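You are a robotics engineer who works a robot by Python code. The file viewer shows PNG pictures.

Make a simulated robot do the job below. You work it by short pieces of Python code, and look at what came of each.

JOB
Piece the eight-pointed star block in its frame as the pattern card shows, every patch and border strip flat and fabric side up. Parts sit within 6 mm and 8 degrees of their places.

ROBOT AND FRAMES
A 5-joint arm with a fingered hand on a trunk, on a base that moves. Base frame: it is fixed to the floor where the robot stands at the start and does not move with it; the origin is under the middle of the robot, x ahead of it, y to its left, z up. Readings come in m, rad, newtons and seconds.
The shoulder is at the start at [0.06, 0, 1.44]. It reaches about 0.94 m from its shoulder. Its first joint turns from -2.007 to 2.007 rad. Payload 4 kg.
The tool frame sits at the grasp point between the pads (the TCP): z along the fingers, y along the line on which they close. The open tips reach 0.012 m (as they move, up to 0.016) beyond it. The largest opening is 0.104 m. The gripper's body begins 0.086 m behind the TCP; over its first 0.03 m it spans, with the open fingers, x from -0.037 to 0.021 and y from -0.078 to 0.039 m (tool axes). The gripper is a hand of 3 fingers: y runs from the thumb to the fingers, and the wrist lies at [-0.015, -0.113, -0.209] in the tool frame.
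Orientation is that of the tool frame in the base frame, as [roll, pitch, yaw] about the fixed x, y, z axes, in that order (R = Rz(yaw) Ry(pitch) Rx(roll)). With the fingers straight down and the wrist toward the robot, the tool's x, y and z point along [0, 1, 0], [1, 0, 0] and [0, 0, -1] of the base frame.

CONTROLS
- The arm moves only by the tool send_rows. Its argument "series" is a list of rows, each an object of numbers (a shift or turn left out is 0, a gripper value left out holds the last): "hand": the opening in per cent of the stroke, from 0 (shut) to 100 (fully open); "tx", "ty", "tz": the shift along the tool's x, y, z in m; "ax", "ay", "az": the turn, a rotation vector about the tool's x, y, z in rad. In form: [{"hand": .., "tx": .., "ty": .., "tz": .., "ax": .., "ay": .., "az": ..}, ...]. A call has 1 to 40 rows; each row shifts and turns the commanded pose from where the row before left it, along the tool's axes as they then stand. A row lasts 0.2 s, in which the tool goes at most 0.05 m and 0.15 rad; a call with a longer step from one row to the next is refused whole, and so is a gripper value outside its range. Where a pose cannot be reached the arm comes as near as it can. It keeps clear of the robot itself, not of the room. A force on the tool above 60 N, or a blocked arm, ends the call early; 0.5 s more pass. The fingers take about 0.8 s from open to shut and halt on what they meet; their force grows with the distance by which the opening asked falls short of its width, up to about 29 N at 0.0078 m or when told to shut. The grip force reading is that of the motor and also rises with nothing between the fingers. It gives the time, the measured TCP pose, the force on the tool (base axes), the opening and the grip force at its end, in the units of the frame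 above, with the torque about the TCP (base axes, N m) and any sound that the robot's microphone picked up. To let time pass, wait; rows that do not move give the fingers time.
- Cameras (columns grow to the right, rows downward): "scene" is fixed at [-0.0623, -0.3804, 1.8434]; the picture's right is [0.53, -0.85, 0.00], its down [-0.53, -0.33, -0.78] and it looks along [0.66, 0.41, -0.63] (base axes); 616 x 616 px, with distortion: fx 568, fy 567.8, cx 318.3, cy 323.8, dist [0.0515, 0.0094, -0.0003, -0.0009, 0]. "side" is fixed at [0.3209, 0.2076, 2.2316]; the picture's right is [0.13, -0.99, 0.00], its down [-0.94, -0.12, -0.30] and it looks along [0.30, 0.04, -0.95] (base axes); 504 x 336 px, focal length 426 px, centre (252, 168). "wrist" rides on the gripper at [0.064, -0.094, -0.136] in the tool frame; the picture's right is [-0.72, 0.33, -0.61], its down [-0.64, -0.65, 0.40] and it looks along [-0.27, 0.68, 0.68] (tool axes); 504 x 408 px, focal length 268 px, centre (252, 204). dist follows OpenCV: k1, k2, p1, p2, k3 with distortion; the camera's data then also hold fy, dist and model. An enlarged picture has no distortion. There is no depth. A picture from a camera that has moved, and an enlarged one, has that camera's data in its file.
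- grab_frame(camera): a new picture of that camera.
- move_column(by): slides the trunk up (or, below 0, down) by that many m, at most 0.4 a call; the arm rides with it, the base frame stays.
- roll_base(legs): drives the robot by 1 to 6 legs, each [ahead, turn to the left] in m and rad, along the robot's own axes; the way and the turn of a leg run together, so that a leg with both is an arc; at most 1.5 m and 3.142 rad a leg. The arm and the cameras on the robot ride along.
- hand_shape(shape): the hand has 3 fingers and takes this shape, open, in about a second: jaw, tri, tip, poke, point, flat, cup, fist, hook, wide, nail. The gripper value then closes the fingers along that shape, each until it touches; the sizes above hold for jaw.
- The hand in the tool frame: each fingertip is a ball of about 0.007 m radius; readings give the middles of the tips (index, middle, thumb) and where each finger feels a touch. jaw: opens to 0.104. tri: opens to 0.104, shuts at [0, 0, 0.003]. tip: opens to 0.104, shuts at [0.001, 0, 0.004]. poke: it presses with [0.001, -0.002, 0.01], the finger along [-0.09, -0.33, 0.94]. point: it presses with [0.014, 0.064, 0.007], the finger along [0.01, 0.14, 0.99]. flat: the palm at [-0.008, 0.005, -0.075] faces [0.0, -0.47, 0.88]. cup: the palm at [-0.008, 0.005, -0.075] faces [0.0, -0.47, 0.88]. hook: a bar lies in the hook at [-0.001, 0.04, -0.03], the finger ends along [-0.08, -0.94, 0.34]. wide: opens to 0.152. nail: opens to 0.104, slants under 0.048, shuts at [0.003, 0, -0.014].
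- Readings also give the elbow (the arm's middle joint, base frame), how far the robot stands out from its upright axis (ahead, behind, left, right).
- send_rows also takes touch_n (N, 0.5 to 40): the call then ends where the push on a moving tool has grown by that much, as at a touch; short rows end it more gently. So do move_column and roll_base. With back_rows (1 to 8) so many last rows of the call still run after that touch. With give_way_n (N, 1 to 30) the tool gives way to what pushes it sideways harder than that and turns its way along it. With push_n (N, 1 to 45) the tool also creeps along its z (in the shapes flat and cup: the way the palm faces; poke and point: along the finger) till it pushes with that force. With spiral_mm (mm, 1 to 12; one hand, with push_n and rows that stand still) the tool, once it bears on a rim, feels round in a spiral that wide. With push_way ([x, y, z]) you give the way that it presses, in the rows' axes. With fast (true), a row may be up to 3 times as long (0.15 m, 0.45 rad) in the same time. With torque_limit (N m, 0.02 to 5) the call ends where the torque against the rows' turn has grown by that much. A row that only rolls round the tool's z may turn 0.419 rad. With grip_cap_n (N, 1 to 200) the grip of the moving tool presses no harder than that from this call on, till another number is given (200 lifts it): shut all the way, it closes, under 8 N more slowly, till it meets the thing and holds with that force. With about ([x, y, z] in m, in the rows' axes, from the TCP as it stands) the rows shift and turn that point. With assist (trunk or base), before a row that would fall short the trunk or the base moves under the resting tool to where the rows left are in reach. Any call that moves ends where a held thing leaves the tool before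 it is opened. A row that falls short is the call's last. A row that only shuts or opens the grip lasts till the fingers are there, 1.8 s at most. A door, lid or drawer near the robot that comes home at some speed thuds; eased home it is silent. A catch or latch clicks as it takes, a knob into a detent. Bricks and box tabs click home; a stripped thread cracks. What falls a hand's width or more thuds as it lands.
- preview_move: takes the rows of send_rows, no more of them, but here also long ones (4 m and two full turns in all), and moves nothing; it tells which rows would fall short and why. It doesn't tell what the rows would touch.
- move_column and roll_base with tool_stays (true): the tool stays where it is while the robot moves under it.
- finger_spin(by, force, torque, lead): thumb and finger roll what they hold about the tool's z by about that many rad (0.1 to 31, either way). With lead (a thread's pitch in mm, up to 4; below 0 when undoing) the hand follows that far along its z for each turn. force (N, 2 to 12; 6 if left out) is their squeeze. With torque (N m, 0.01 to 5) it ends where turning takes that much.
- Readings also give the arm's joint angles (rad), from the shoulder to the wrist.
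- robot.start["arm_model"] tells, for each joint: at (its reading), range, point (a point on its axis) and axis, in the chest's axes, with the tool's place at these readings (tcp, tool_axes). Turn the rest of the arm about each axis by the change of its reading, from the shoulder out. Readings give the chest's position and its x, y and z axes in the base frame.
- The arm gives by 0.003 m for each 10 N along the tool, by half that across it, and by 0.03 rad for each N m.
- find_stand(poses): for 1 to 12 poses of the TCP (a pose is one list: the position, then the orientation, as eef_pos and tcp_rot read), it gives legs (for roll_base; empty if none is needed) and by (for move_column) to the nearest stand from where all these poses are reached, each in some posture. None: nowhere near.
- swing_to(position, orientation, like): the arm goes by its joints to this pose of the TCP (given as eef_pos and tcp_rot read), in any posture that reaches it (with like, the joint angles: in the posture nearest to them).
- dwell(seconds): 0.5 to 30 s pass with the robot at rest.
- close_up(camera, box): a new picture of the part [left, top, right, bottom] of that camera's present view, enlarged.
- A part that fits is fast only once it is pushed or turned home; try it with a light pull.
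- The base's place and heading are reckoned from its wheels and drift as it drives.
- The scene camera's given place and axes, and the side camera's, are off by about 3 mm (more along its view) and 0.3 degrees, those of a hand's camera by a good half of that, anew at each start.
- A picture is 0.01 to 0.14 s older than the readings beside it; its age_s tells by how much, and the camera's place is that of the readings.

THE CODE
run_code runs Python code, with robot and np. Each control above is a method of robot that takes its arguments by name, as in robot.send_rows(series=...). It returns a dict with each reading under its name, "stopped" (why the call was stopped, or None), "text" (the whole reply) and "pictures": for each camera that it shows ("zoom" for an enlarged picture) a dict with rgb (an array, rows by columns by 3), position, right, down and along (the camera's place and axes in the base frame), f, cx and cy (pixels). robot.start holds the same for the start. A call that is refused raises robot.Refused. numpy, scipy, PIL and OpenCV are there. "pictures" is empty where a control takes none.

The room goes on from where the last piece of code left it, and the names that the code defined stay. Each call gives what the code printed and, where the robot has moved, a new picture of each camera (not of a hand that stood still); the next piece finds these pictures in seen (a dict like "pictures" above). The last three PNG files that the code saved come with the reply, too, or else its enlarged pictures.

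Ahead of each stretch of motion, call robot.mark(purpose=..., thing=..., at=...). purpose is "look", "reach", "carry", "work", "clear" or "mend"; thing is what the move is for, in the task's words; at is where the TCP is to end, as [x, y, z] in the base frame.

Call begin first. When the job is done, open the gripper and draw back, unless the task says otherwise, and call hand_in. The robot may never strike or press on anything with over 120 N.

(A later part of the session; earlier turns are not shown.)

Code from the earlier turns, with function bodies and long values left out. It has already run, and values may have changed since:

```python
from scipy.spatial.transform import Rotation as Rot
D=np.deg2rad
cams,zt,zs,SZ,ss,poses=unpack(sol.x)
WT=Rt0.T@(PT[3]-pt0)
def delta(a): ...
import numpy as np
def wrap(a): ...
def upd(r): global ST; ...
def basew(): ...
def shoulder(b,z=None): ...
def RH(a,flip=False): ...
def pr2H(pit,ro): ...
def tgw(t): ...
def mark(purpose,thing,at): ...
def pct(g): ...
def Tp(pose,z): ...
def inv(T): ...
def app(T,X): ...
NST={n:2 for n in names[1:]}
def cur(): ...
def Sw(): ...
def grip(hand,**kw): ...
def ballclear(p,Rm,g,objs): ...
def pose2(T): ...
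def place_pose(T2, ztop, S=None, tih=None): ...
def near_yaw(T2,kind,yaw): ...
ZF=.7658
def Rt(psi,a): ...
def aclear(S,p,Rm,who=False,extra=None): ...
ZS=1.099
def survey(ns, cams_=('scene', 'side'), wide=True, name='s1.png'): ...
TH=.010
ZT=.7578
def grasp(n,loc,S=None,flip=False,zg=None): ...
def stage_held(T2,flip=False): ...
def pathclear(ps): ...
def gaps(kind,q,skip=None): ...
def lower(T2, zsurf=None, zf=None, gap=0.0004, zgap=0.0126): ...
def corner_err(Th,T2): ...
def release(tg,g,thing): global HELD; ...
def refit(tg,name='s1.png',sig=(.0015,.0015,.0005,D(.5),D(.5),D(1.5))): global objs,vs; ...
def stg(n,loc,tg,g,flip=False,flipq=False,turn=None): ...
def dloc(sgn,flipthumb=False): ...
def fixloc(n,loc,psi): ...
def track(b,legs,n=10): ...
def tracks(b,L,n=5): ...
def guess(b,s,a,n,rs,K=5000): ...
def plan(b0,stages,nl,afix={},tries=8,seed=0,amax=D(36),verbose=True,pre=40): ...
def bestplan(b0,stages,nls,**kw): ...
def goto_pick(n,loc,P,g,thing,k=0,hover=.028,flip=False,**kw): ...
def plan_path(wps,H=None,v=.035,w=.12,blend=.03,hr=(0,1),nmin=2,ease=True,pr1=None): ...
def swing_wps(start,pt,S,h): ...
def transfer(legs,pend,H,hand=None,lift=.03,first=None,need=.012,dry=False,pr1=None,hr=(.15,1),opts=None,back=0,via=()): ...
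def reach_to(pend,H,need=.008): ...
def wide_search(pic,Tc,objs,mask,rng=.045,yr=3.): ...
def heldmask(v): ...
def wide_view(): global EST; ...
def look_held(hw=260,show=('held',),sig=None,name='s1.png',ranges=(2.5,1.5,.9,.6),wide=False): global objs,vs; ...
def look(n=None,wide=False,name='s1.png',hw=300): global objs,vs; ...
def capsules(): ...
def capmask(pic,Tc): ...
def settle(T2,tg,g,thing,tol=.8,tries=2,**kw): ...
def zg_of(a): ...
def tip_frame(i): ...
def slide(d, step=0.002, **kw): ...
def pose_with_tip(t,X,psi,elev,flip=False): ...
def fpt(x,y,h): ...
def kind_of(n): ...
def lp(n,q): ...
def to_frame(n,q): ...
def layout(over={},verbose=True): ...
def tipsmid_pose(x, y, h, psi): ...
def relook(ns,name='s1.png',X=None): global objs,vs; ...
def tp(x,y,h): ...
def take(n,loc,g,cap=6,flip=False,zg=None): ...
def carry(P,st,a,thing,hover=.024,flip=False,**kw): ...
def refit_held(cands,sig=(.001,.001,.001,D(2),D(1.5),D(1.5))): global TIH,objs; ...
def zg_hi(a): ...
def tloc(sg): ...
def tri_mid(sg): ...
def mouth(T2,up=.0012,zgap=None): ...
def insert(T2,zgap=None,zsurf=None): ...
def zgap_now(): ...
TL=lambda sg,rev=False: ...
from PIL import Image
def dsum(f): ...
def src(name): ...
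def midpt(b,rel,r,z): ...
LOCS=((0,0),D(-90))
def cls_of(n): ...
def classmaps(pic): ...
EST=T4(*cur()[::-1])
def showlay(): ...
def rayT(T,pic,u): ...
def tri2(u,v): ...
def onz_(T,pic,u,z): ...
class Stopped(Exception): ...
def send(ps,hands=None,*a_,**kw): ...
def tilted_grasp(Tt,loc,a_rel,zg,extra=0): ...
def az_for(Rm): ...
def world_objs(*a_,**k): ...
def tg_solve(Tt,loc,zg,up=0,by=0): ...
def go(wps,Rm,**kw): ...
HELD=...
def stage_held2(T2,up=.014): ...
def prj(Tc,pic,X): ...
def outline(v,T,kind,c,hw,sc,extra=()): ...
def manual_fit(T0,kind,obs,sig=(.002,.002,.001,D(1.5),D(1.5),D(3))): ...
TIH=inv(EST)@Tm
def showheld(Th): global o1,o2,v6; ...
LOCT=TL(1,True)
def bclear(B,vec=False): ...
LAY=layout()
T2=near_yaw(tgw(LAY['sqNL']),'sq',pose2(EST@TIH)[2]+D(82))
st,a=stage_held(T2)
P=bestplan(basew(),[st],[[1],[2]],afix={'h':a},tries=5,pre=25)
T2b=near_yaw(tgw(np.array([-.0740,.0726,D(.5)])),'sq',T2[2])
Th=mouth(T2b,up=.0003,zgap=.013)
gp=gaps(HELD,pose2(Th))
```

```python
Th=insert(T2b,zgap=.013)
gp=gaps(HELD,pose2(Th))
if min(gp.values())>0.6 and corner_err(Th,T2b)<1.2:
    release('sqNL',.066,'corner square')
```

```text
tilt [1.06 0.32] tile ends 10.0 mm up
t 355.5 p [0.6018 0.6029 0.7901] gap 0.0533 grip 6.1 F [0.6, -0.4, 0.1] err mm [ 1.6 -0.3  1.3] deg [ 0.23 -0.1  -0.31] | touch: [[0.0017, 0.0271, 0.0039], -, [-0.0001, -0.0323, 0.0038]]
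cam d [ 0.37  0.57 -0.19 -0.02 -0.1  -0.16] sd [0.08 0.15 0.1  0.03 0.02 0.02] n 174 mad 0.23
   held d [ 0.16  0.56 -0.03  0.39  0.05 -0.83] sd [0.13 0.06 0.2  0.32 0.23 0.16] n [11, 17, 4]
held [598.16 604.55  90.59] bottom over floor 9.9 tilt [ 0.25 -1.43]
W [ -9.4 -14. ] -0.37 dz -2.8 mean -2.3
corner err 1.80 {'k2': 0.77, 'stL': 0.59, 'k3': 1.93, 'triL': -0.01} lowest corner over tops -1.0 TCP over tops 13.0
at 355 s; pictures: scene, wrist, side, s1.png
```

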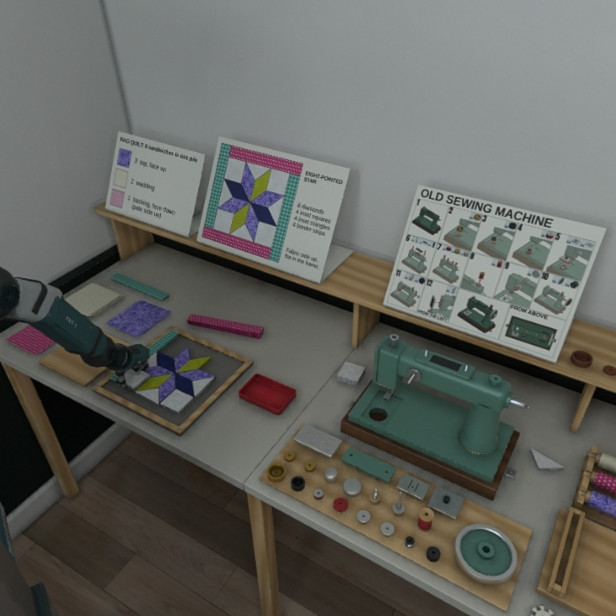

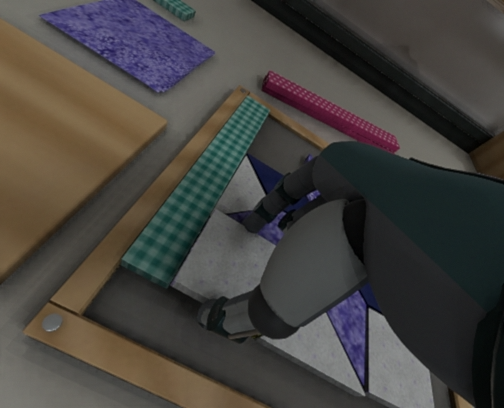

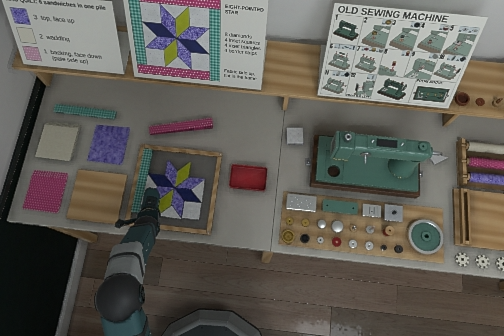

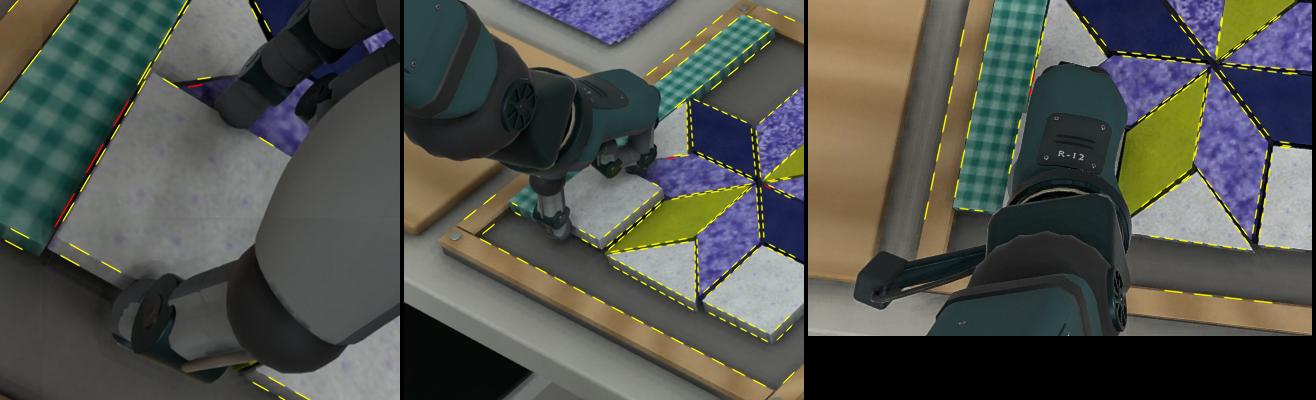

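```python
release('sqNL',.066,'corner square')
```

```text
t 356.8 p [0.6017 0.6031 0.7902] gap 0.0662 grip 0.1 F [-0.8, -1.0, 0.2] err mm [ 1.  -0.3  1.4] deg [ 0.13 -0.    0.01]
tips [0.0002, 0.0395, 0.0039] [-0.0006, -0.0408, 0.0033]
cam d [ 0.46 -0.04  0.04 -0.03  0.04 -0.04] sd [0.07 0.15 0.1  0.03 0.02 0.02] n 185 mad 0.24
   sqNL d [-0.05 -0.13 -0.35  0.08 -0.2  -0.28] sd [0.1  0.07 0.14 0.2  0.18 0.15] n [15, 17, 0]
W [ -9.7 -13.5] -0.42 dz -2.9 mean -2.4
sqNL off [-0.91  0.86 -0.77] z -0.4 tilt [-0.2  -0.08] {'k2': 0.7, 'stL': 0.58, 'k3': 1.66, 'triL': 0.12}
at 357 s; pictures: scene, wrist, side, s1.png
```

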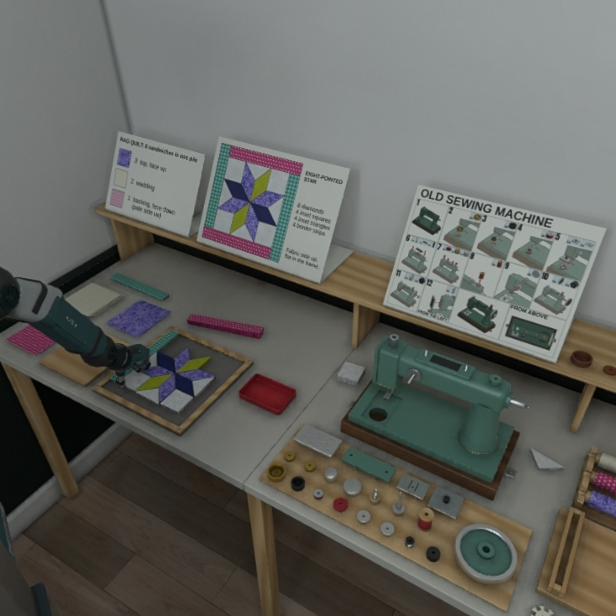

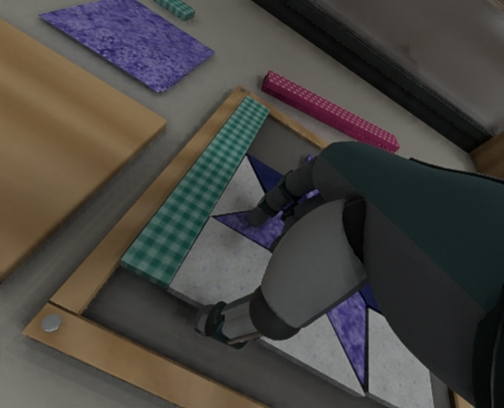

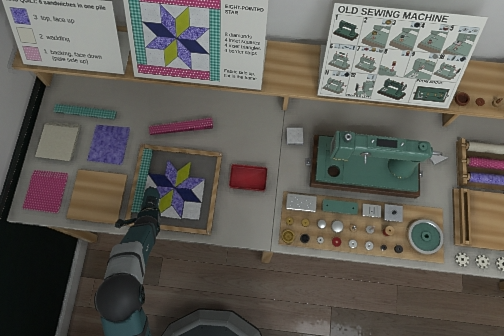

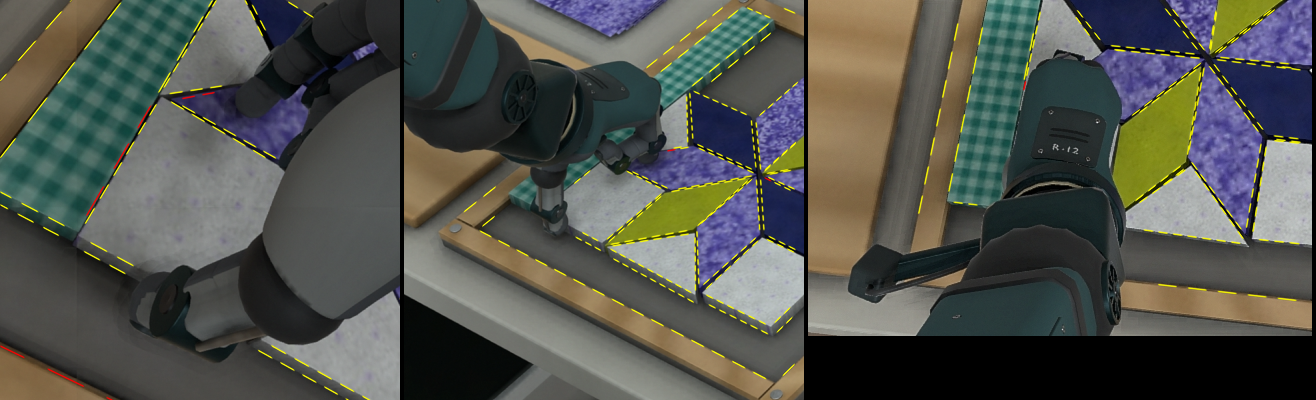

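```python
LAY=layout(); showlay(); print(gaps('tri',tgw(LAY['triF'])))
s_=stg('t2',LOCT,'triF','t',turn=D(12)); s_=[(s[0],wrap(s[1]),s[2],s[3]) for s in s_]; print([np.degrees(s[1]) for s in s_])
for a_ in [3,6,9,12]:
    Rm=Rt(s_[0][1],D(a_)); al=s_[0][1]+delta(D(a_)); w=s_[0][0]+Rm@WT; S=np.r_[w[:2]-.62*np.array([np.cos(al),np.sin(al)]),ZS]
    print(a_,round(np.degrees(al)),S[:2],aclear(S,s_[0][0],Rm,True),aclear(S,s_[0][0]+[0,0,.035],Rm,True),aclear(S,s_[0][0]+[-.05,-.02,.085],Rm,True))
P=bestplan(basew(),s_,[[1,1],[2,1],[2,2]],afix={'t':D(9)},tries=5,pre=25)
Image.fromarray(np.zeros((8,8,3),np.uint8)).save('s.png')
```

```text
tightest [(('stN', 'triN'), -0.91), (('stN', 'rim'), -0.77), (('stN', 'rim'), -0.22), (('stR', 'rim'), 0.44), (('stF', 'rim'), 0.52), (('stR', 'rim'), 0.55), (('stR', 'triR'), 0.59)]
{'sqFL': ([73.1, 71.9], 0.3), 'sqFR': ([74.0, -73.3], 0.5), 'triF': ([89.1, -0.9], 180.3), 'stF': ([119.5, -16.0], 90.1), 'stN': ([-120.6, 15.6], 269.9), 'stR': ([-15.5, -119.7], 0.0)}
{'k0': 1.44, 'k7': 1.39}
[np.float64(11.652123243761181), np.float64(23.572888656631395)]
3 16 [ 0.2054 -0.6041] (0.035, 3, 'rack') (0.018, 4, 'shaft') (0.061, 3, 'shaft')
6 20 [ 0.2204 -0.6552] (0.031, 3, 'rack') (0.02, 4, 'shaft') (0.065, 3, 'shaft')
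9 23 [ 0.2378 -0.7043] (0.028, 3, 'rack') (0.024, 4, 'shaft') (0.067, 7, 'rack')
12 27 [ 0.257  -0.7509] (0.024, 3, 'rack') (0.029, 4, 'shaft') (0.065, 7, 'rack')
[1, 1] no plan
[2, 1] cost 2.43 a {'t': 9} [(-0.02, 40), (-1.12, -3)] -> (0.25 -0.76 h101) al23 r0.62 | [(0.77, -6)] -> (0.14 -0.00 h95) al35 r0.66
[2, 2] cost 2.55 a {'t': 9} [(-0.03, 39), (-1.12, 0)] -> (0.25 -0.76 h102) al23 r0.62 | [(0.13, -4), (0.65, -2)] -> (0.14 -0.00 h96) al35 r0.66
at 357 s; pictures: s.png
```

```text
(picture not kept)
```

```python
P=bestplan(basew(),s_,[[2,1]],afix={'t':D(10)},tries=5,pre=25)
b1=P['B'][0][0]; pg,Rg,ag=grasp('t2',LOCT,shoulder(b1,ZS),False)
S1=shoulder(b1,ZS); d_=(pg-S1)[:2]; r_=np.hypot(*d_); pm=np.r_[S1[:2]+d_*(r_-.25)/r_,.875]
mark('reach','inset triangle',pg)
transfer(P['legs'][0],pm,RH(ag,False),hand=pct(.046),lift=.035,opts=[(0,0)],need=.03)
look('t2',wide=True)
pg,Rg,ag=grasp('t2',LOCT,zg=.002); p0,_=cur()
wps=[np.r_[p0[:2]+.75*(pg[:2]-p0[:2]),.857],pg+[0,0,.028]]
ps,u=plan_path(wps,RH(ag),v=.035,blend=.05); print(np.degrees(ag),[pathclear([q]) for q in ps])
```

```text
[2, 1] cost 2.46 a {'t': 10} [(-0.02, 40), (-1.14, -3)] -> (0.25 -0.78 h101) al24 r0.62 | [(0.77, -7)] -> (0.15 -0.02 h94) al36 r0.66
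transfer (0, 0) (0.171, 14, 'tray') (0.046, 14, 'rack') rows 10 legs [(-0.022, 40.3), (-1.139, -3.1)]
t 359.3 p [0.5128 0.3146 0.8735] gap 0.0461 grip 0.1 F [-0.8, -0.2, -0.2] err mm [-0.4  0.3 -1.5] deg [ 0.09 -0.15  0.09]
t 366.8 p [ 0.6736 -0.4933  0.8744] gap 0.0461 grip 0.1 F [-0.3, 0.2, 0.7]
base [ 0.235  -0.7613] 100.1
wide [-4.6 -8. ] -0.8 score 12 of 42 pts
cam d [ 2.96 -1.88 -1.61 -0.09  0.16  0.44] sd [1.34 1.81 0.94 0.11 0.1  0.28] n 33 mad 0.29
cam d [ 1.51 -0.43 -0.46 -0.03  0.05  0.14] sd [1.1  1.29 0.78 0.09 0.08 0.2 ] n 33 mad 0.19
   t2 d [-0.09  0.03  0.    0.    0.   -0.45] sd [0.49 0.49 0.   0.   0.   0.26] n [28]
W [ -6.7 -20.4] -0.66 dz -4.0 mean -2.6
base [ 0.2349 -0.7693] 99.9 clear [0.666 0.109 1.585 0.071]
9.520648166193933 [(0.042, 15, 'rack'), (0.04, 15, 'rack'), (0.037, 15, 'rack'), (0.035, 15, 'rack'), (0.034, 15, 'rack'), (0.037, 15, 'rack'), (0.04, 15, 'rack'), (0.043, 6, 'rack'), (0.03, 4, 'shaft'), (0.026, 4, 'shaft')]
at 367 s; pictures: scene, wrist, side, s1.png
```

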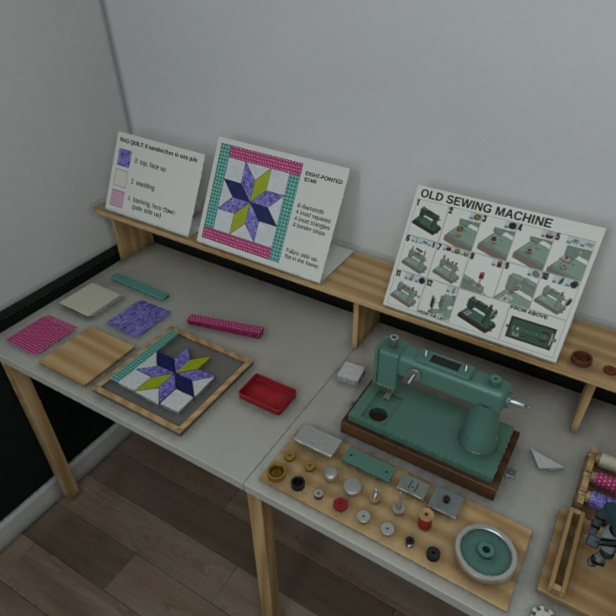

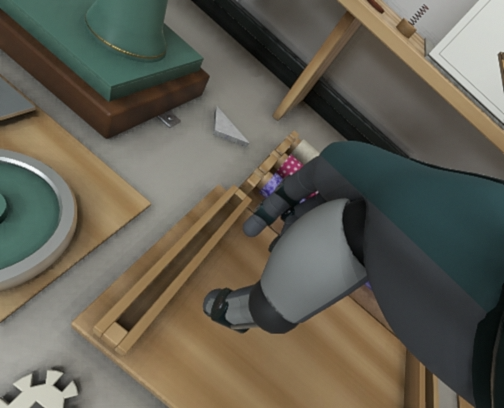

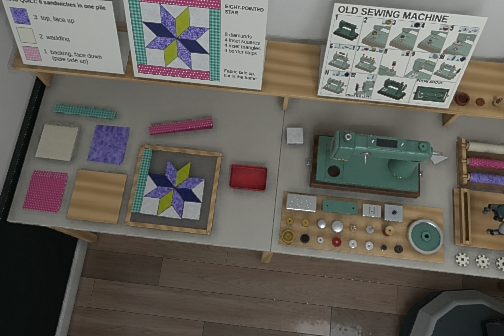

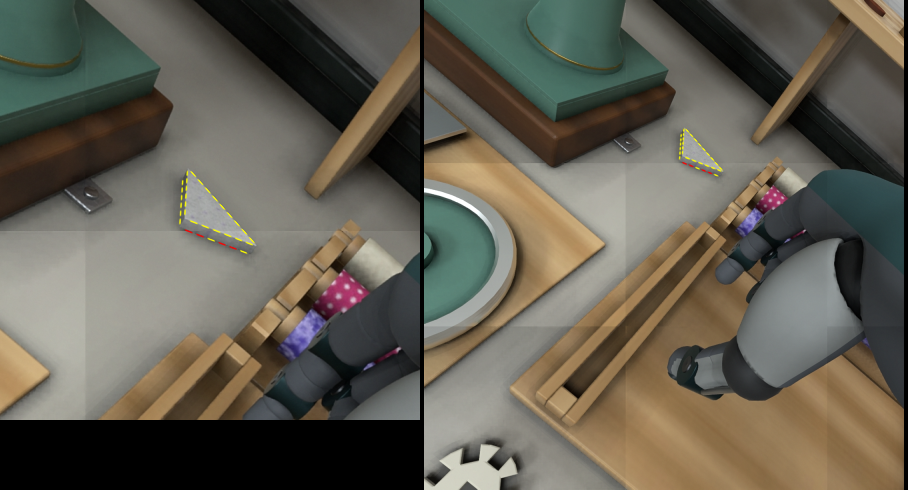

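```python
survey(['sqNL','triR','triL','k2','k0','k7','k6','k5','stL'],wide=False,name=None)
survey(['t2'],wide=False,name=None)
send(ps)
look('t2',wide=True)
```

```text
sqNL d [-0.31 -0.3   0.    0.    0.   -0.05] sd [0.06 0.06 0.   0.   0.   0.15] n [30, 23]
sqNL off [-1.22  0.56 -0.82]
   triR d [-0.14 -0.17  0.    0.    0.   -0.04] sd [0.09 0.05 0.   0.   0.   0.13] n [26, 21]
triR off [-0.01 -1.17  1.35]
   triL d [-0.01 -0.01  0.    0.    0.   -0.01] sd [0.08 0.05 0.   0.   0.   0.13] n [21, 21]
triL off [-3.29  0.16 -0.86]
   k2 d [ 0.1  -0.04  0.    0.    0.   -0.23] sd [0.06 0.14 0.   0.   0.   0.11] n [19, 25]
k2 off [-0.36 -2.41  0.68]
   k0 d [ 0.01  0.01  0.    0.    0.   -0.01] sd [0.1  0.07 0.   0.   0.   0.1 ] n [24, 24]
k0 off [ 0.06 -1.71  0.39]
   k7 d [-0.12  0.01  0.    0.    0.    0.06] sd [0.13 0.06 0.   0.   0.   0.11] n [29, 21]
k7 off [-0.18 -0.81  0.97]
   k6 d [-0.04  0.52  0.    0.    0.    0.23] sd [0.06 0.11 0.   0.   0.   0.1 ] n [24, 27]
k6 off [ 1.67 -2.4   1.24]
   k5 d [-0.01  0.03  0.    0.    0.   -0.02] sd [0.05 0.09 0.   0.   0.   0.08] n [24, 27]
k5 off [ 0.01 -0.86 -0.56]
   stL d [-0.    0.02  0.    0.    0.   -0.04] sd [0.12 0.07 0.   0.   0.   0.06] n [33, 28]
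stL off [-0.59  0.39 -0.09]
   t2 d [ 0.08 -0.04  0.    0.    0.    0.46] sd [0.06 0.08 0.   0.   0.   0.14] n [30, 20]
t2 [ 0.9108 -0.3856] 169.16
t 369.3 p [ 0.908  -0.3868  0.798 ] gap 0.0461 grip 0.1 F [0.2, -0.3, -0.5] err mm [-0.7  2.7  0.2] deg [ 0.11 -0.01  0.  ]
wide [-2.2 -6. ] 0.2 score 12 of 42 pts
cam d [-0.37  3.87  0.19  0.02 -0.    0.34] sd [0.9  0.88 0.92 0.12 0.12 0.34] n 19 mad 0.14
cam d [-0.09  0.01  0.13  0.01  0.    0.04] sd [0.71 0.71 0.67 0.1  0.1  0.24] n 19 mad 0.13
   t2 d [ 0.01  0.    0.    0.    0.   -0.08] sd [0.49 0.49 0.   0.   0.   0.26] n [17]
W [-11.7 -32.2] -0.04 dz -2.1 mean -2.5
base [ 0.2378 -0.7779] 100.6 clear [0.673 0.101 1.593 0.065]
at 369 s; pictures: scene, wrist, side, s1.png
```

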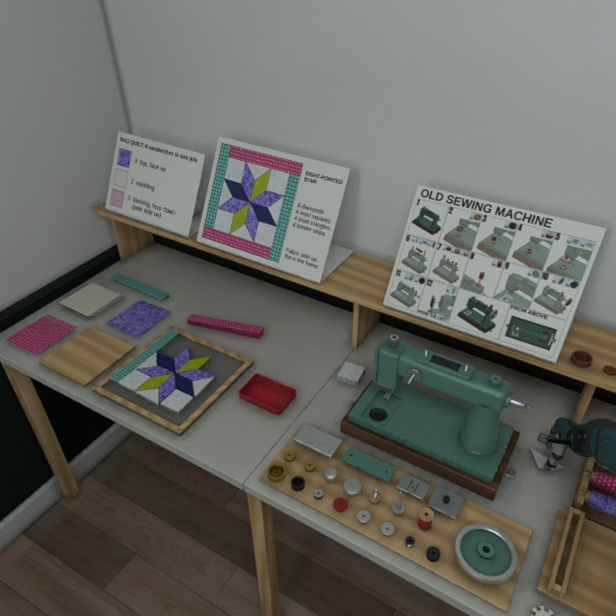

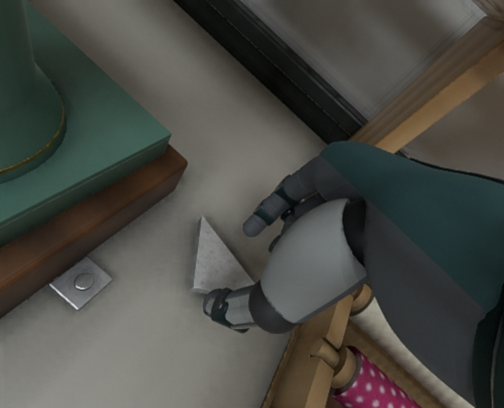

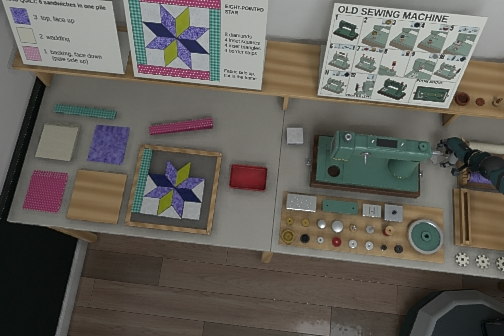

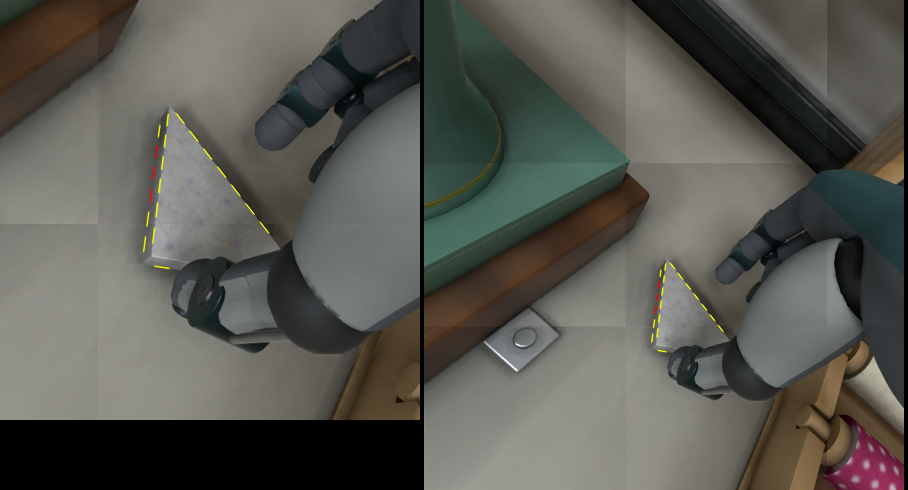

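```python
pg,Rg,ag=grasp('t2',LOCT,zg=0.0); p0,R0=cur(); rv=Rot.from_matrix(Rg@R0.T).as_rotvec(); h=p0[2]-pg[2]; print(h,np.degrees(ag),ballclear(pg,Rg,.046,world_objs()))
zs=[h-.004,h-.009,h-.014,h-.019,.007,.005,.004,.0032,.0024,.0016,.0008,0]
ps=[(np.r_[p0[:2]+min(1,(i+1)/3)*(pg[:2]-p0[:2]),pg[2]+z],Rot.from_rotvec(min(1,(i+1)/3)*rv).as_matrix()@R0) for i,z in enumerate(zs)]
r=send(ps,touch_n=2.0)
look('t2'); print('zg',EST[2,3]-ZT-TH, r['fingertips'])
```

```text
0.03042506909331355 9.671483614715044 [[(5.3, 't2'), (474.7, 'sq2'), (768.5, 'frame')], [(5.8, 't2'), (486.0, 'sq2'), (774.4, 'frame')]]
t 371.9 p [ 0.9117 -0.3877  0.7701] gap 0.0461 grip 0.1 F [-0.3, 0.1, 0.2] err mm [2.9 1.8 2.3] deg [-0.02 -0.15  0.22] | touch: [-, -, [-0.0061, -0.0325, 0.0107]]
cam d [ 0.47  0.57  0.75  0.01 -0.02  0.06] sd [0.6  0.68 0.49 0.1  0.1  0.24] n 20 mad 0.24
   t2 d [-0.02 -0.03  0.    0.    0.   -0.07] sd [0.49 0.49 0.   0.   0.   0.26] n [19]
W [-11.5 -30.8] -0.15 dz -2.5 mean -2.6
base [ 0.2366 -0.777 ] 100.5 clear [0.673 0.103 1.592 0.067]
zg 0.0011183155993713754 [[0.0004, 0.0304, 0.0041], [-0.0081, -0.0047, -0.0469], [-0.0009, -0.0307, 0.0031]]
at 372 s; pictures: scene, wrist, side, s1.png
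```

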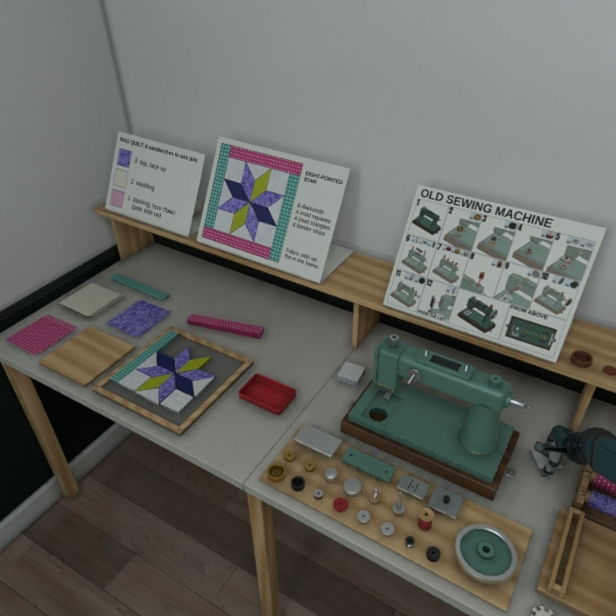

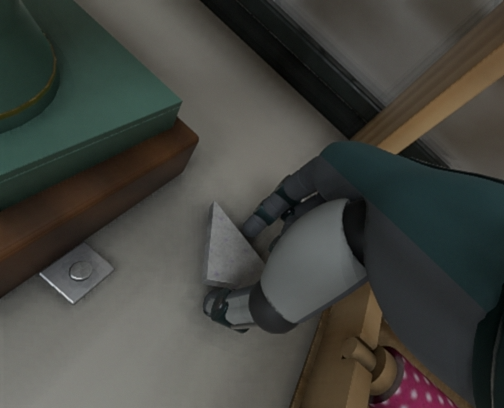

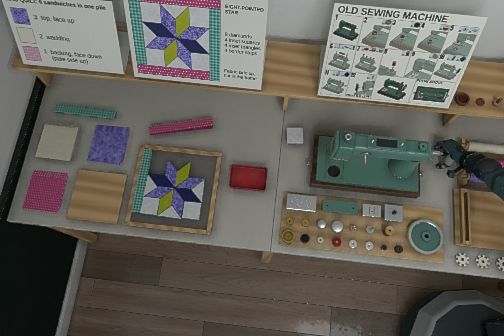

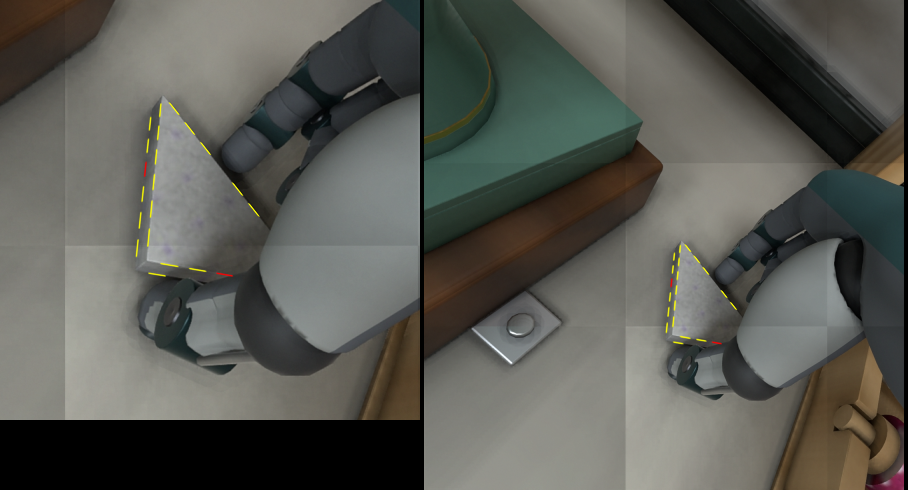

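```python
r=grip(0,grip_cap_n=6); t=r['touch']; assert t[0] is not None and t[2] is not None
HELD='tri'; FROM='t2'; TIH=inv(EST)@Tp(poses['t2'],ZT+TH); NST['t2']=0
Th=look_held(sig=(.002,.002,.0005,D(.7),D(.7),D(2))); print(TIH[:3,3],(inv(Th)@EST)[:3,3])
T2=near_yaw(tgw(LAY['triF']),'tri',pose2(EST@TIH)[2]+D(12)); st,a,xq=stage_held2(T2)
mark('carry','inset triangle',st[0])
p0,R0=cur(); r=send(go([p0+[0,0,.009]],R0,v=.003,nmin=5))
Th=look_held(sig=(.001,.001,.001,D(1),D(1),D(2))); print(TIH[:3,3],(inv(Th)@EST)[:3,3]); print('tips in tile',app(inv(TIH),np.array(ST['r']['fingertips'])[[0,2]]))
```

```text
t 373.0 p [ 0.9112 -0.3882  0.77  ] gap 0.0309 grip 3.4 F [0.2, -0.9, 0.2] err mm [1.4 0.5 1.1] deg [-0.02 -0.11  0.01] | touch: [[0.0026, 0.0173, 0.0046], -, [0.0023, -0.0183, 0.0036]]
tips [0.0002, 0.0215, 0.0037] [0.0003, -0.0235, 0.0033]
cam d [-0.42 -0.2   0.1  -0.01  0.    0.09] sd [0.58 0.56 0.63 0.1  0.1  0.22] n 15 mad 0.10
   held d [-0.37  0.71  0.03 -0.28 -0.15  0.55] sd [0.43 0.14 0.45 0.44 0.66 0.32] n [15, 12, 10]
held [ 909.89 -385.13  169.65] bottom over floor -7.9 tilt [-0.2   0.26]
W [-12.3 -32.2] -0.07 dz -2.4 mean -2.6
[0.0032 0.0012 0.0016] [-0.0002  0.0036  0.0011]
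(0.025, 18, 'bed')
t 374.2 p [ 0.9111 -0.3887  0.7767] gap 0.0319 grip 4.0 F [0.0, 0.3, -0.4] err mm [ 1.7  0.  -1.3] deg [-0.01 -0.11  0.06] | touch: [[0.0021, 0.0166, 0.0043], -, [0.0024, -0.0174, 0.0023]]
cam d [-0.44  0.16  0.02  0.   -0.    0.01] sd [0.63 0.53 0.68 0.1  0.1  0.22] n 15 mad 0.04
   held d [ 0.13 -0.33  0.24 -0.06 -0.44 -0.21] sd [0.55 0.14 0.63 0.44 0.81 0.37] n [15, 15, 9]
held [ 909.9  -385.26  169.4 ] bottom over floor 1.2 tilt [-0.67  0.23]
W [-12.8 -31.2] -0.13 dz -1.2 mean -2.5
[0.0029 0.0013 0.0014] [0.     0.0033 0.0008]
tips in tile [[-0.0204 -0.0045 -0.0035]
 [ 0.0221  0.0115 -0.0021]]
at 374 s; pictures: scene, wrist, side, s1.png
```

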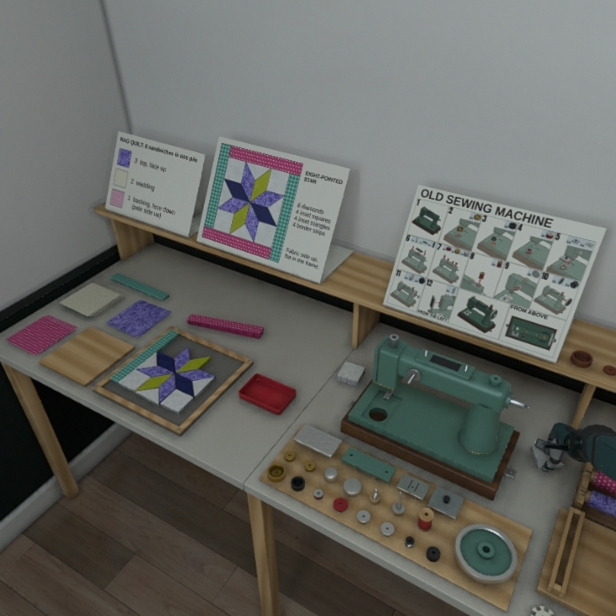

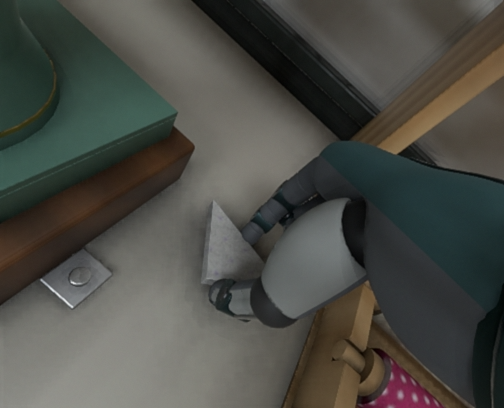

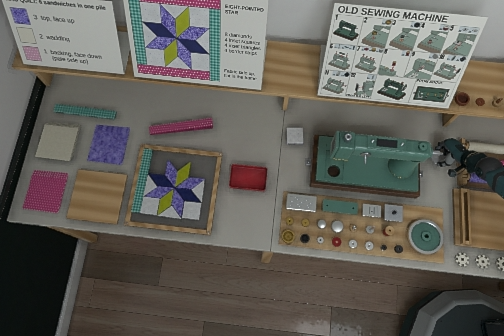

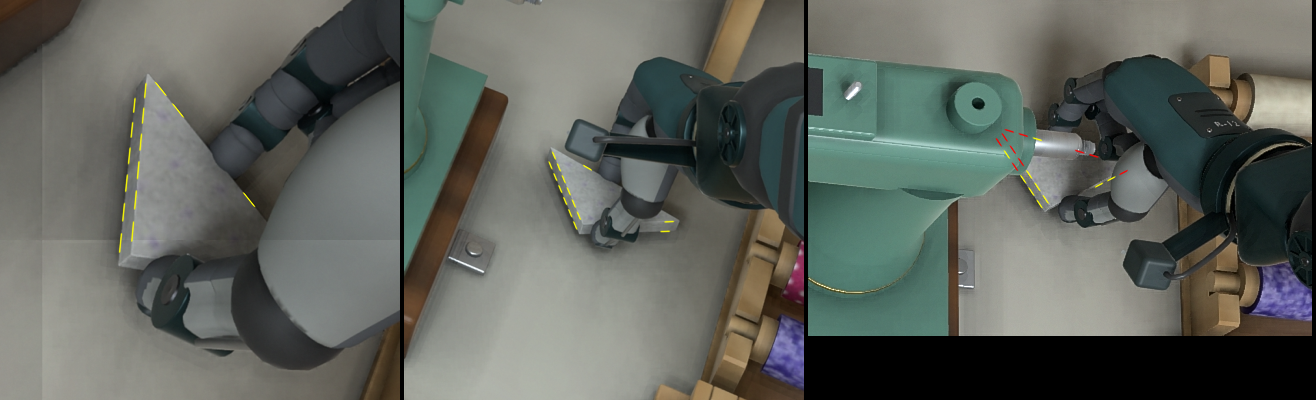

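```python
st,a,xq=stage_held2(T2); st=(st[0],wrap(st[1]),st[2],st[3]); print(st,np.degrees(a),np.degrees(xq))
P=bestplan(basew(),[st],[[1],[2]],afix={'h':a},tries=6,pre=30)
p0,R0=cur(); r=send(go([p0+[-.004,-.001,.03]],R0,v=.008,nmin=5))
Th=look_held(sig=(.001,.001,.001,D(1),D(1),D(2))); print(TIH[:3,3],(inv(Th)@EST)[:3,3])
p0,_=cur(); S=Sw(); u_=(p0-S)[:2]/np.linalg.norm((p0-S)[:2])
FIRST=[np.r_[p0[:2]-.01*u_,.828],np.r_[p0[:2]-.06*u_,.862],np.r_[p0[:2]-.22*u_,.872]]
for dz in [.05,.06]:
  for bk in [0,15]:
    try: print(dz,bk,end=' '); transfer(P['legs'][0],st[0]+[0,0,.016],pr2H(xq[1],xq[2]),pr1=xq[1:],first=FIRST,dry=True,opts=[(0,dz),(.1,dz),(.2,dz),(.3,dz)],back=D(bk),hr=(.5,1),need=.02)
    except Exception as e: pass
```

```text
(array([0.762 , 0.5299, 0.7906]), np.float64(0.4136799641932356), 'h', False) 10.146800358631939 [36.8621 52.3931 16.562 ]
[1] cost 0.90 a {'h': 10} [(0.76, -8)] -> (0.15 -0.02 h92) al36 r0.66
[2] cost 1.01 a {'h': 10} [(0.14, -4), (0.62, -2)] -> (0.15 -0.02 h94) al36 r0.66
(0.026, 17, 'rack')
t 375.7 p [ 0.905  -0.3902  0.8093] gap 0.0319 grip 3.4 F [-0.2, 0.5, 0.0] err mm [-0.2 -0.7  1.5] deg [-0.01 -0.09 -0.03] | touch: [[0.0016, 0.0177, 0.0046], -, [0.0017, -0.018, 0.0028]]
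cam d [ 0.63 -0.47 -0.32 -0.01  0.    0.02] sd [0.64 0.52 0.67 0.1  0.1  0.23] n 15 mad 0.06
   held d [ 0.19  0.03 -0.26 -0.31  0.04 -0.1 ] sd [0.55 0.15 0.64 0.51 0.83 0.39] n [15, 16, 12]
held [ 906.68 -386.75  169.34] bottom over floor 30.8 tilt [-0.7   0.56]
W [-11.8 -31.1] -0.06 dz -3.0 mean -2.6
[0.0029 0.0015 0.0016] [0.0002 0.0034 0.0011]
0.05 0 transfer (0.1, 0.05) (0.021, 17, 'rack') (0.033, 14, 'bed') rows 13 legs [(0.762, -8.1)]
0.05 15 transfer (0, 0.05) (0.021, 17, 'rack') (0.035, 15, 'parts') rows 18 legs [(0.762, -8.1)]
0.06 0 transfer (0.1, 0.06) (0.021, 17, 'rack') (0.038, 3, 'pin') rows 13 legs [(0.762, -8.1)]
0.06 15 transfer (0, 0.06) (0.021, 17, 'rack') (0.045, 15, 'parts') rows 18 legs [(0.762, -8.1)]
at 376 s; pictures: scene, wrist, side, s1.png
```

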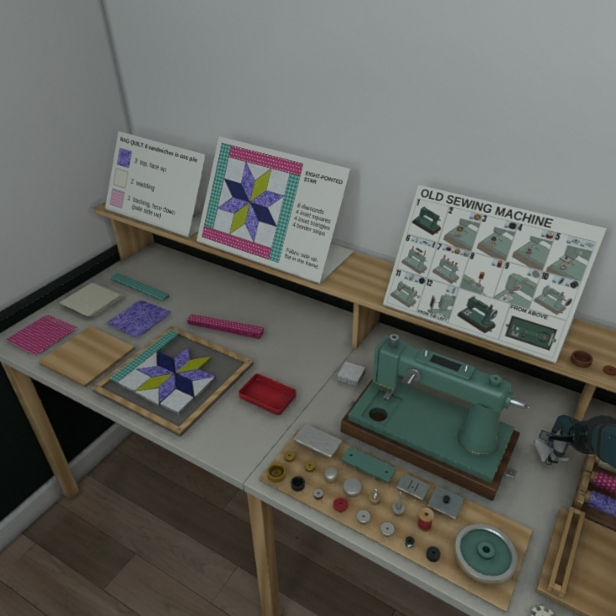

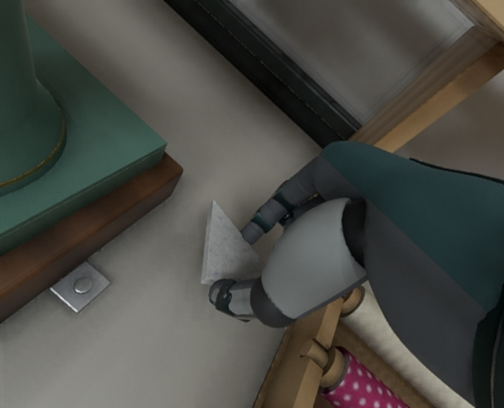

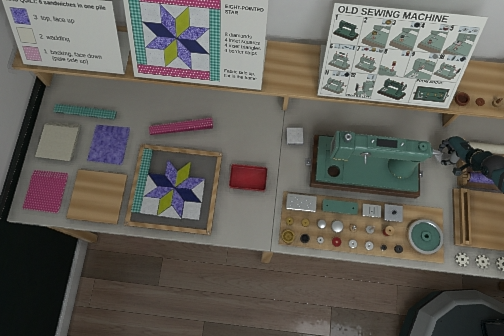

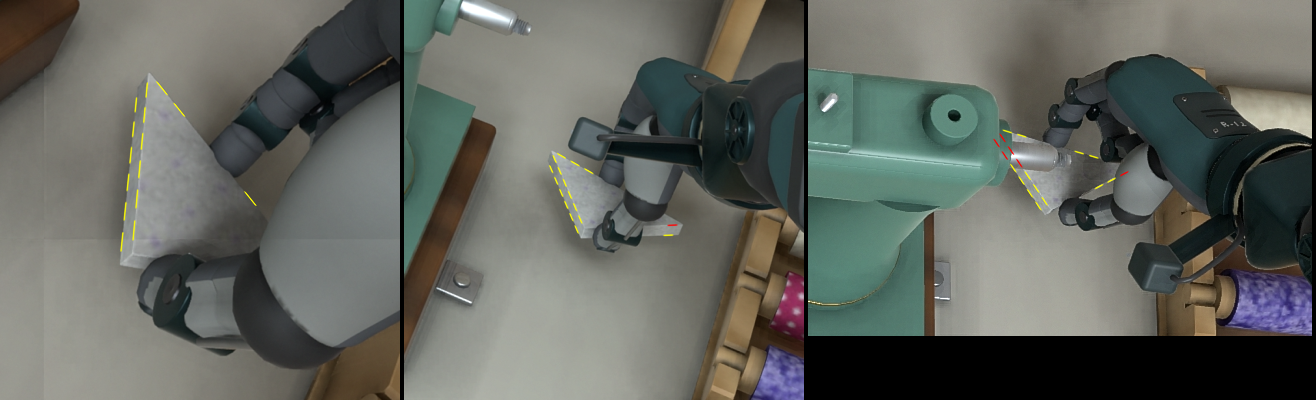

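```python
transfer(P['legs'][0],st[0]+[0,0,.016],pr2H(xq[1],xq[2]),pr1=xq[1:],first=FIRST,opts=[(.15,.06)],hr=(.5,1),need=.02)
Th=look_held(wide=True,sig=(.002,.002,.001,D(2),D(1.5),D(2.5))); print(TIH[:3,3],(inv(Th)@EST)[:3,3]); print('tilt needed',place_pose(T2,ZF+TH)[2],T2,basew())
```

```text
transfer (0.15, 0.06) (0.021, 17, 'rack') (0.044, 14, 'parts') rows 12 legs [(0.762, -8.1)]
t 378.6 p [ 0.6626 -0.2536  0.866 ] gap 0.0319 grip 3.1 F [-0.1, 0.1, 0.6] err mm [ 0.3  1.7 -0.7] deg [-0.09 -0.06  0.07] | touch: [[0.002, 0.0166, 0.0035], -, [0.0031, -0.0181, 0.0031]]
t 382.7 p [0.6389 0.4247 0.8669] gap 0.0307 grip 3.5 F [0.4, 0.8, -0.2] | touch: [[0.0025, 0.0162, 0.004], -, [0.0036, -0.0189, 0.0041]]
base [ 0.1479 -0.0386] 92.6
reach (0.089, 17, 'tray')
t 384.6 p [0.7624 0.53   0.8072] gap 0.0314 grip 3.2 F [-0.6, 0.2, 0.6] err mm [0.4 0.  0.5] deg [-0.04 -0.03 -0.03] | touch: [[0.0018, 0.0169, 0.0041], -, [0.0026, -0.0178, 0.0021]]
wide [3.8 8.2] 0.2 score 212 of 955 pts
cam d [ 0.04  1.79 -0.89 -0.02 -0.08 -0.24] sd [0.27 0.25 0.18 0.05 0.06 0.05] n 167 mad 0.21
W [ -6.4 -21.1] -0.07 dz -2.4 mean -2.6
cam d [-0.08  0.03 -0.07  0.01 -0.03 -0.01] sd [0.14 0.13 0.1  0.03 0.04 0.03] n 185 mad 0.21
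   held d [ 0.83  1.95  0.03  0.06  0.34 -0.17] sd [0.35 0.14 0.44 0.5  1.02 0.38] n [15, 4, 7]
held [ 766.25  545.11 -178.06] bottom over floor 29.3 tilt [0.12 0.42]
W [ -6.4 -21. ] -0.08 dz -2.4 mean -2.6
[0.0048 0.0023 0.0019] [0.0002 0.0056 0.001 ]
tilt needed [-0.123  -0.0929] [0.7619 0.5333 3.1655] [ 0.1533 -0.0286  1.6187]
at 385 s; pictures: scene, wrist, side, s1.png
```

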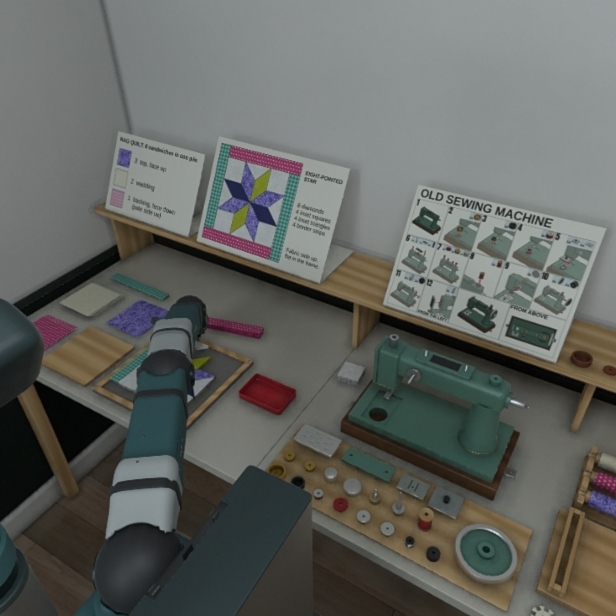

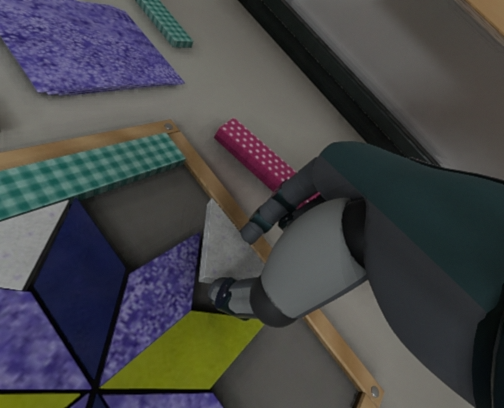

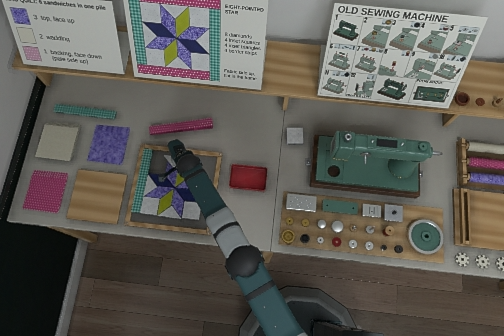

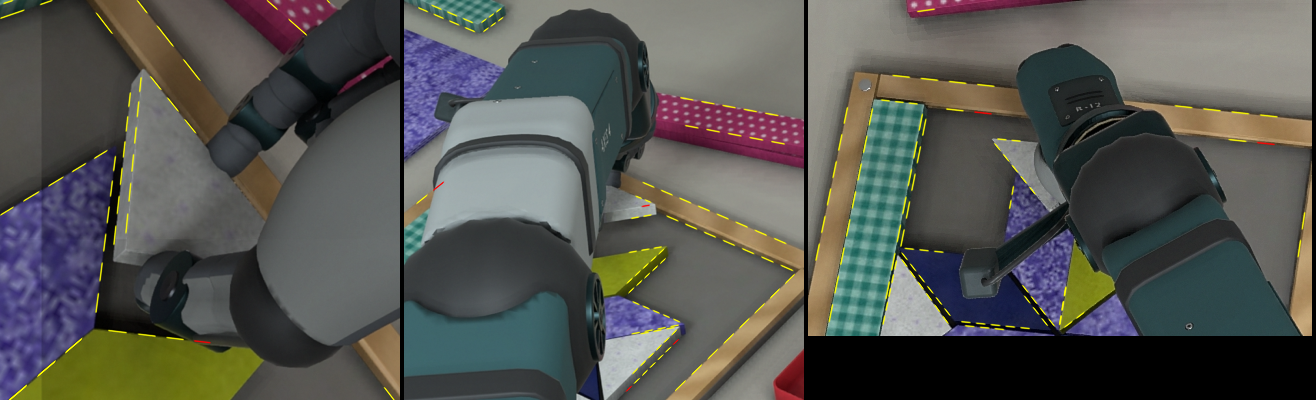

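```python
T2b=T2.copy(); print(gaps('tri',T2b))
Th=mouth(T2b,up=.0005,zgap=.0127)
gp=gaps(HELD,pose2(Th))
if min(gp.values())>0.7 and corner_err(Th,T2b)<1.1:
    release('triF',.040,'inset triangle')
```

```text
{'k0': 1.44, 'k7': 1.41}
tilt [-0.12 -0.09] tile ends 1.6 mm up
t 386.1 p [0.7631 0.5302 0.789 ] gap 0.0292 grip 3.2 F [-0.5, 0.4, 0.2] err mm [1.3 2.5 0.5] deg [-0.15  0.26  0.05] | touch: [[0.0017, 0.0171, 0.0053], -, [0.0027, -0.018, 0.0022]]
cam d [-0.31  0.54 -0.13 -0.16  0.11  0.04] sd [0.12 0.13 0.11 0.03 0.04 0.03] n 185 mad 0.21
   held d [-0.12 -0.33 -0.21  0.53  0.67  0.15] sd [0.35 0.12 0.36 0.4  0.72 0.29] n [15, 6, 8]
held [ 761.55  533.5  -178.44] bottom over floor 11.2 tilt [0.89 0.09]
W [ -7.3 -21.9] -0.08 dz -3.4 mean -2.6
corner err 0.58 {'k0': 0.98, 'k7': 1.44} lowest corner over tops 0.9 TCP over tops 12.5
t 387.4 p [0.7623 0.5293 0.7891] gap 0.0383 grip 0.2 F [0.0, 0.8, 0.2] err mm [0.9 1.  0.8] deg [0.03 0.11 0.01]
tips [-0.0002, 0.0266, 0.0039] [-0.0006, -0.0281, 0.0036]
cam d [ 0.17 -0.03  0.28 -0.01  0.06  0.01] sd [0.12 0.13 0.11 0.03 0.04 0.03] n 183 mad 0.21
   triF d [-0.06  0.22 -0.71  0.17 -0.43  0.55] sd [0.22 0.17 0.3  0.34 0.44 0.22] n [13, 5, 7]
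W [ -7.2 -22. ] -0.07 dz -3.3 mean -2.5
triF off [ 0.42 -0.45  1.04] z -0.7 tilt [-0.43 -0.18] {'k0': 0.43, 'k7': 1.86}
at 387 s; pictures: scene, wrist, side, s1.png
```

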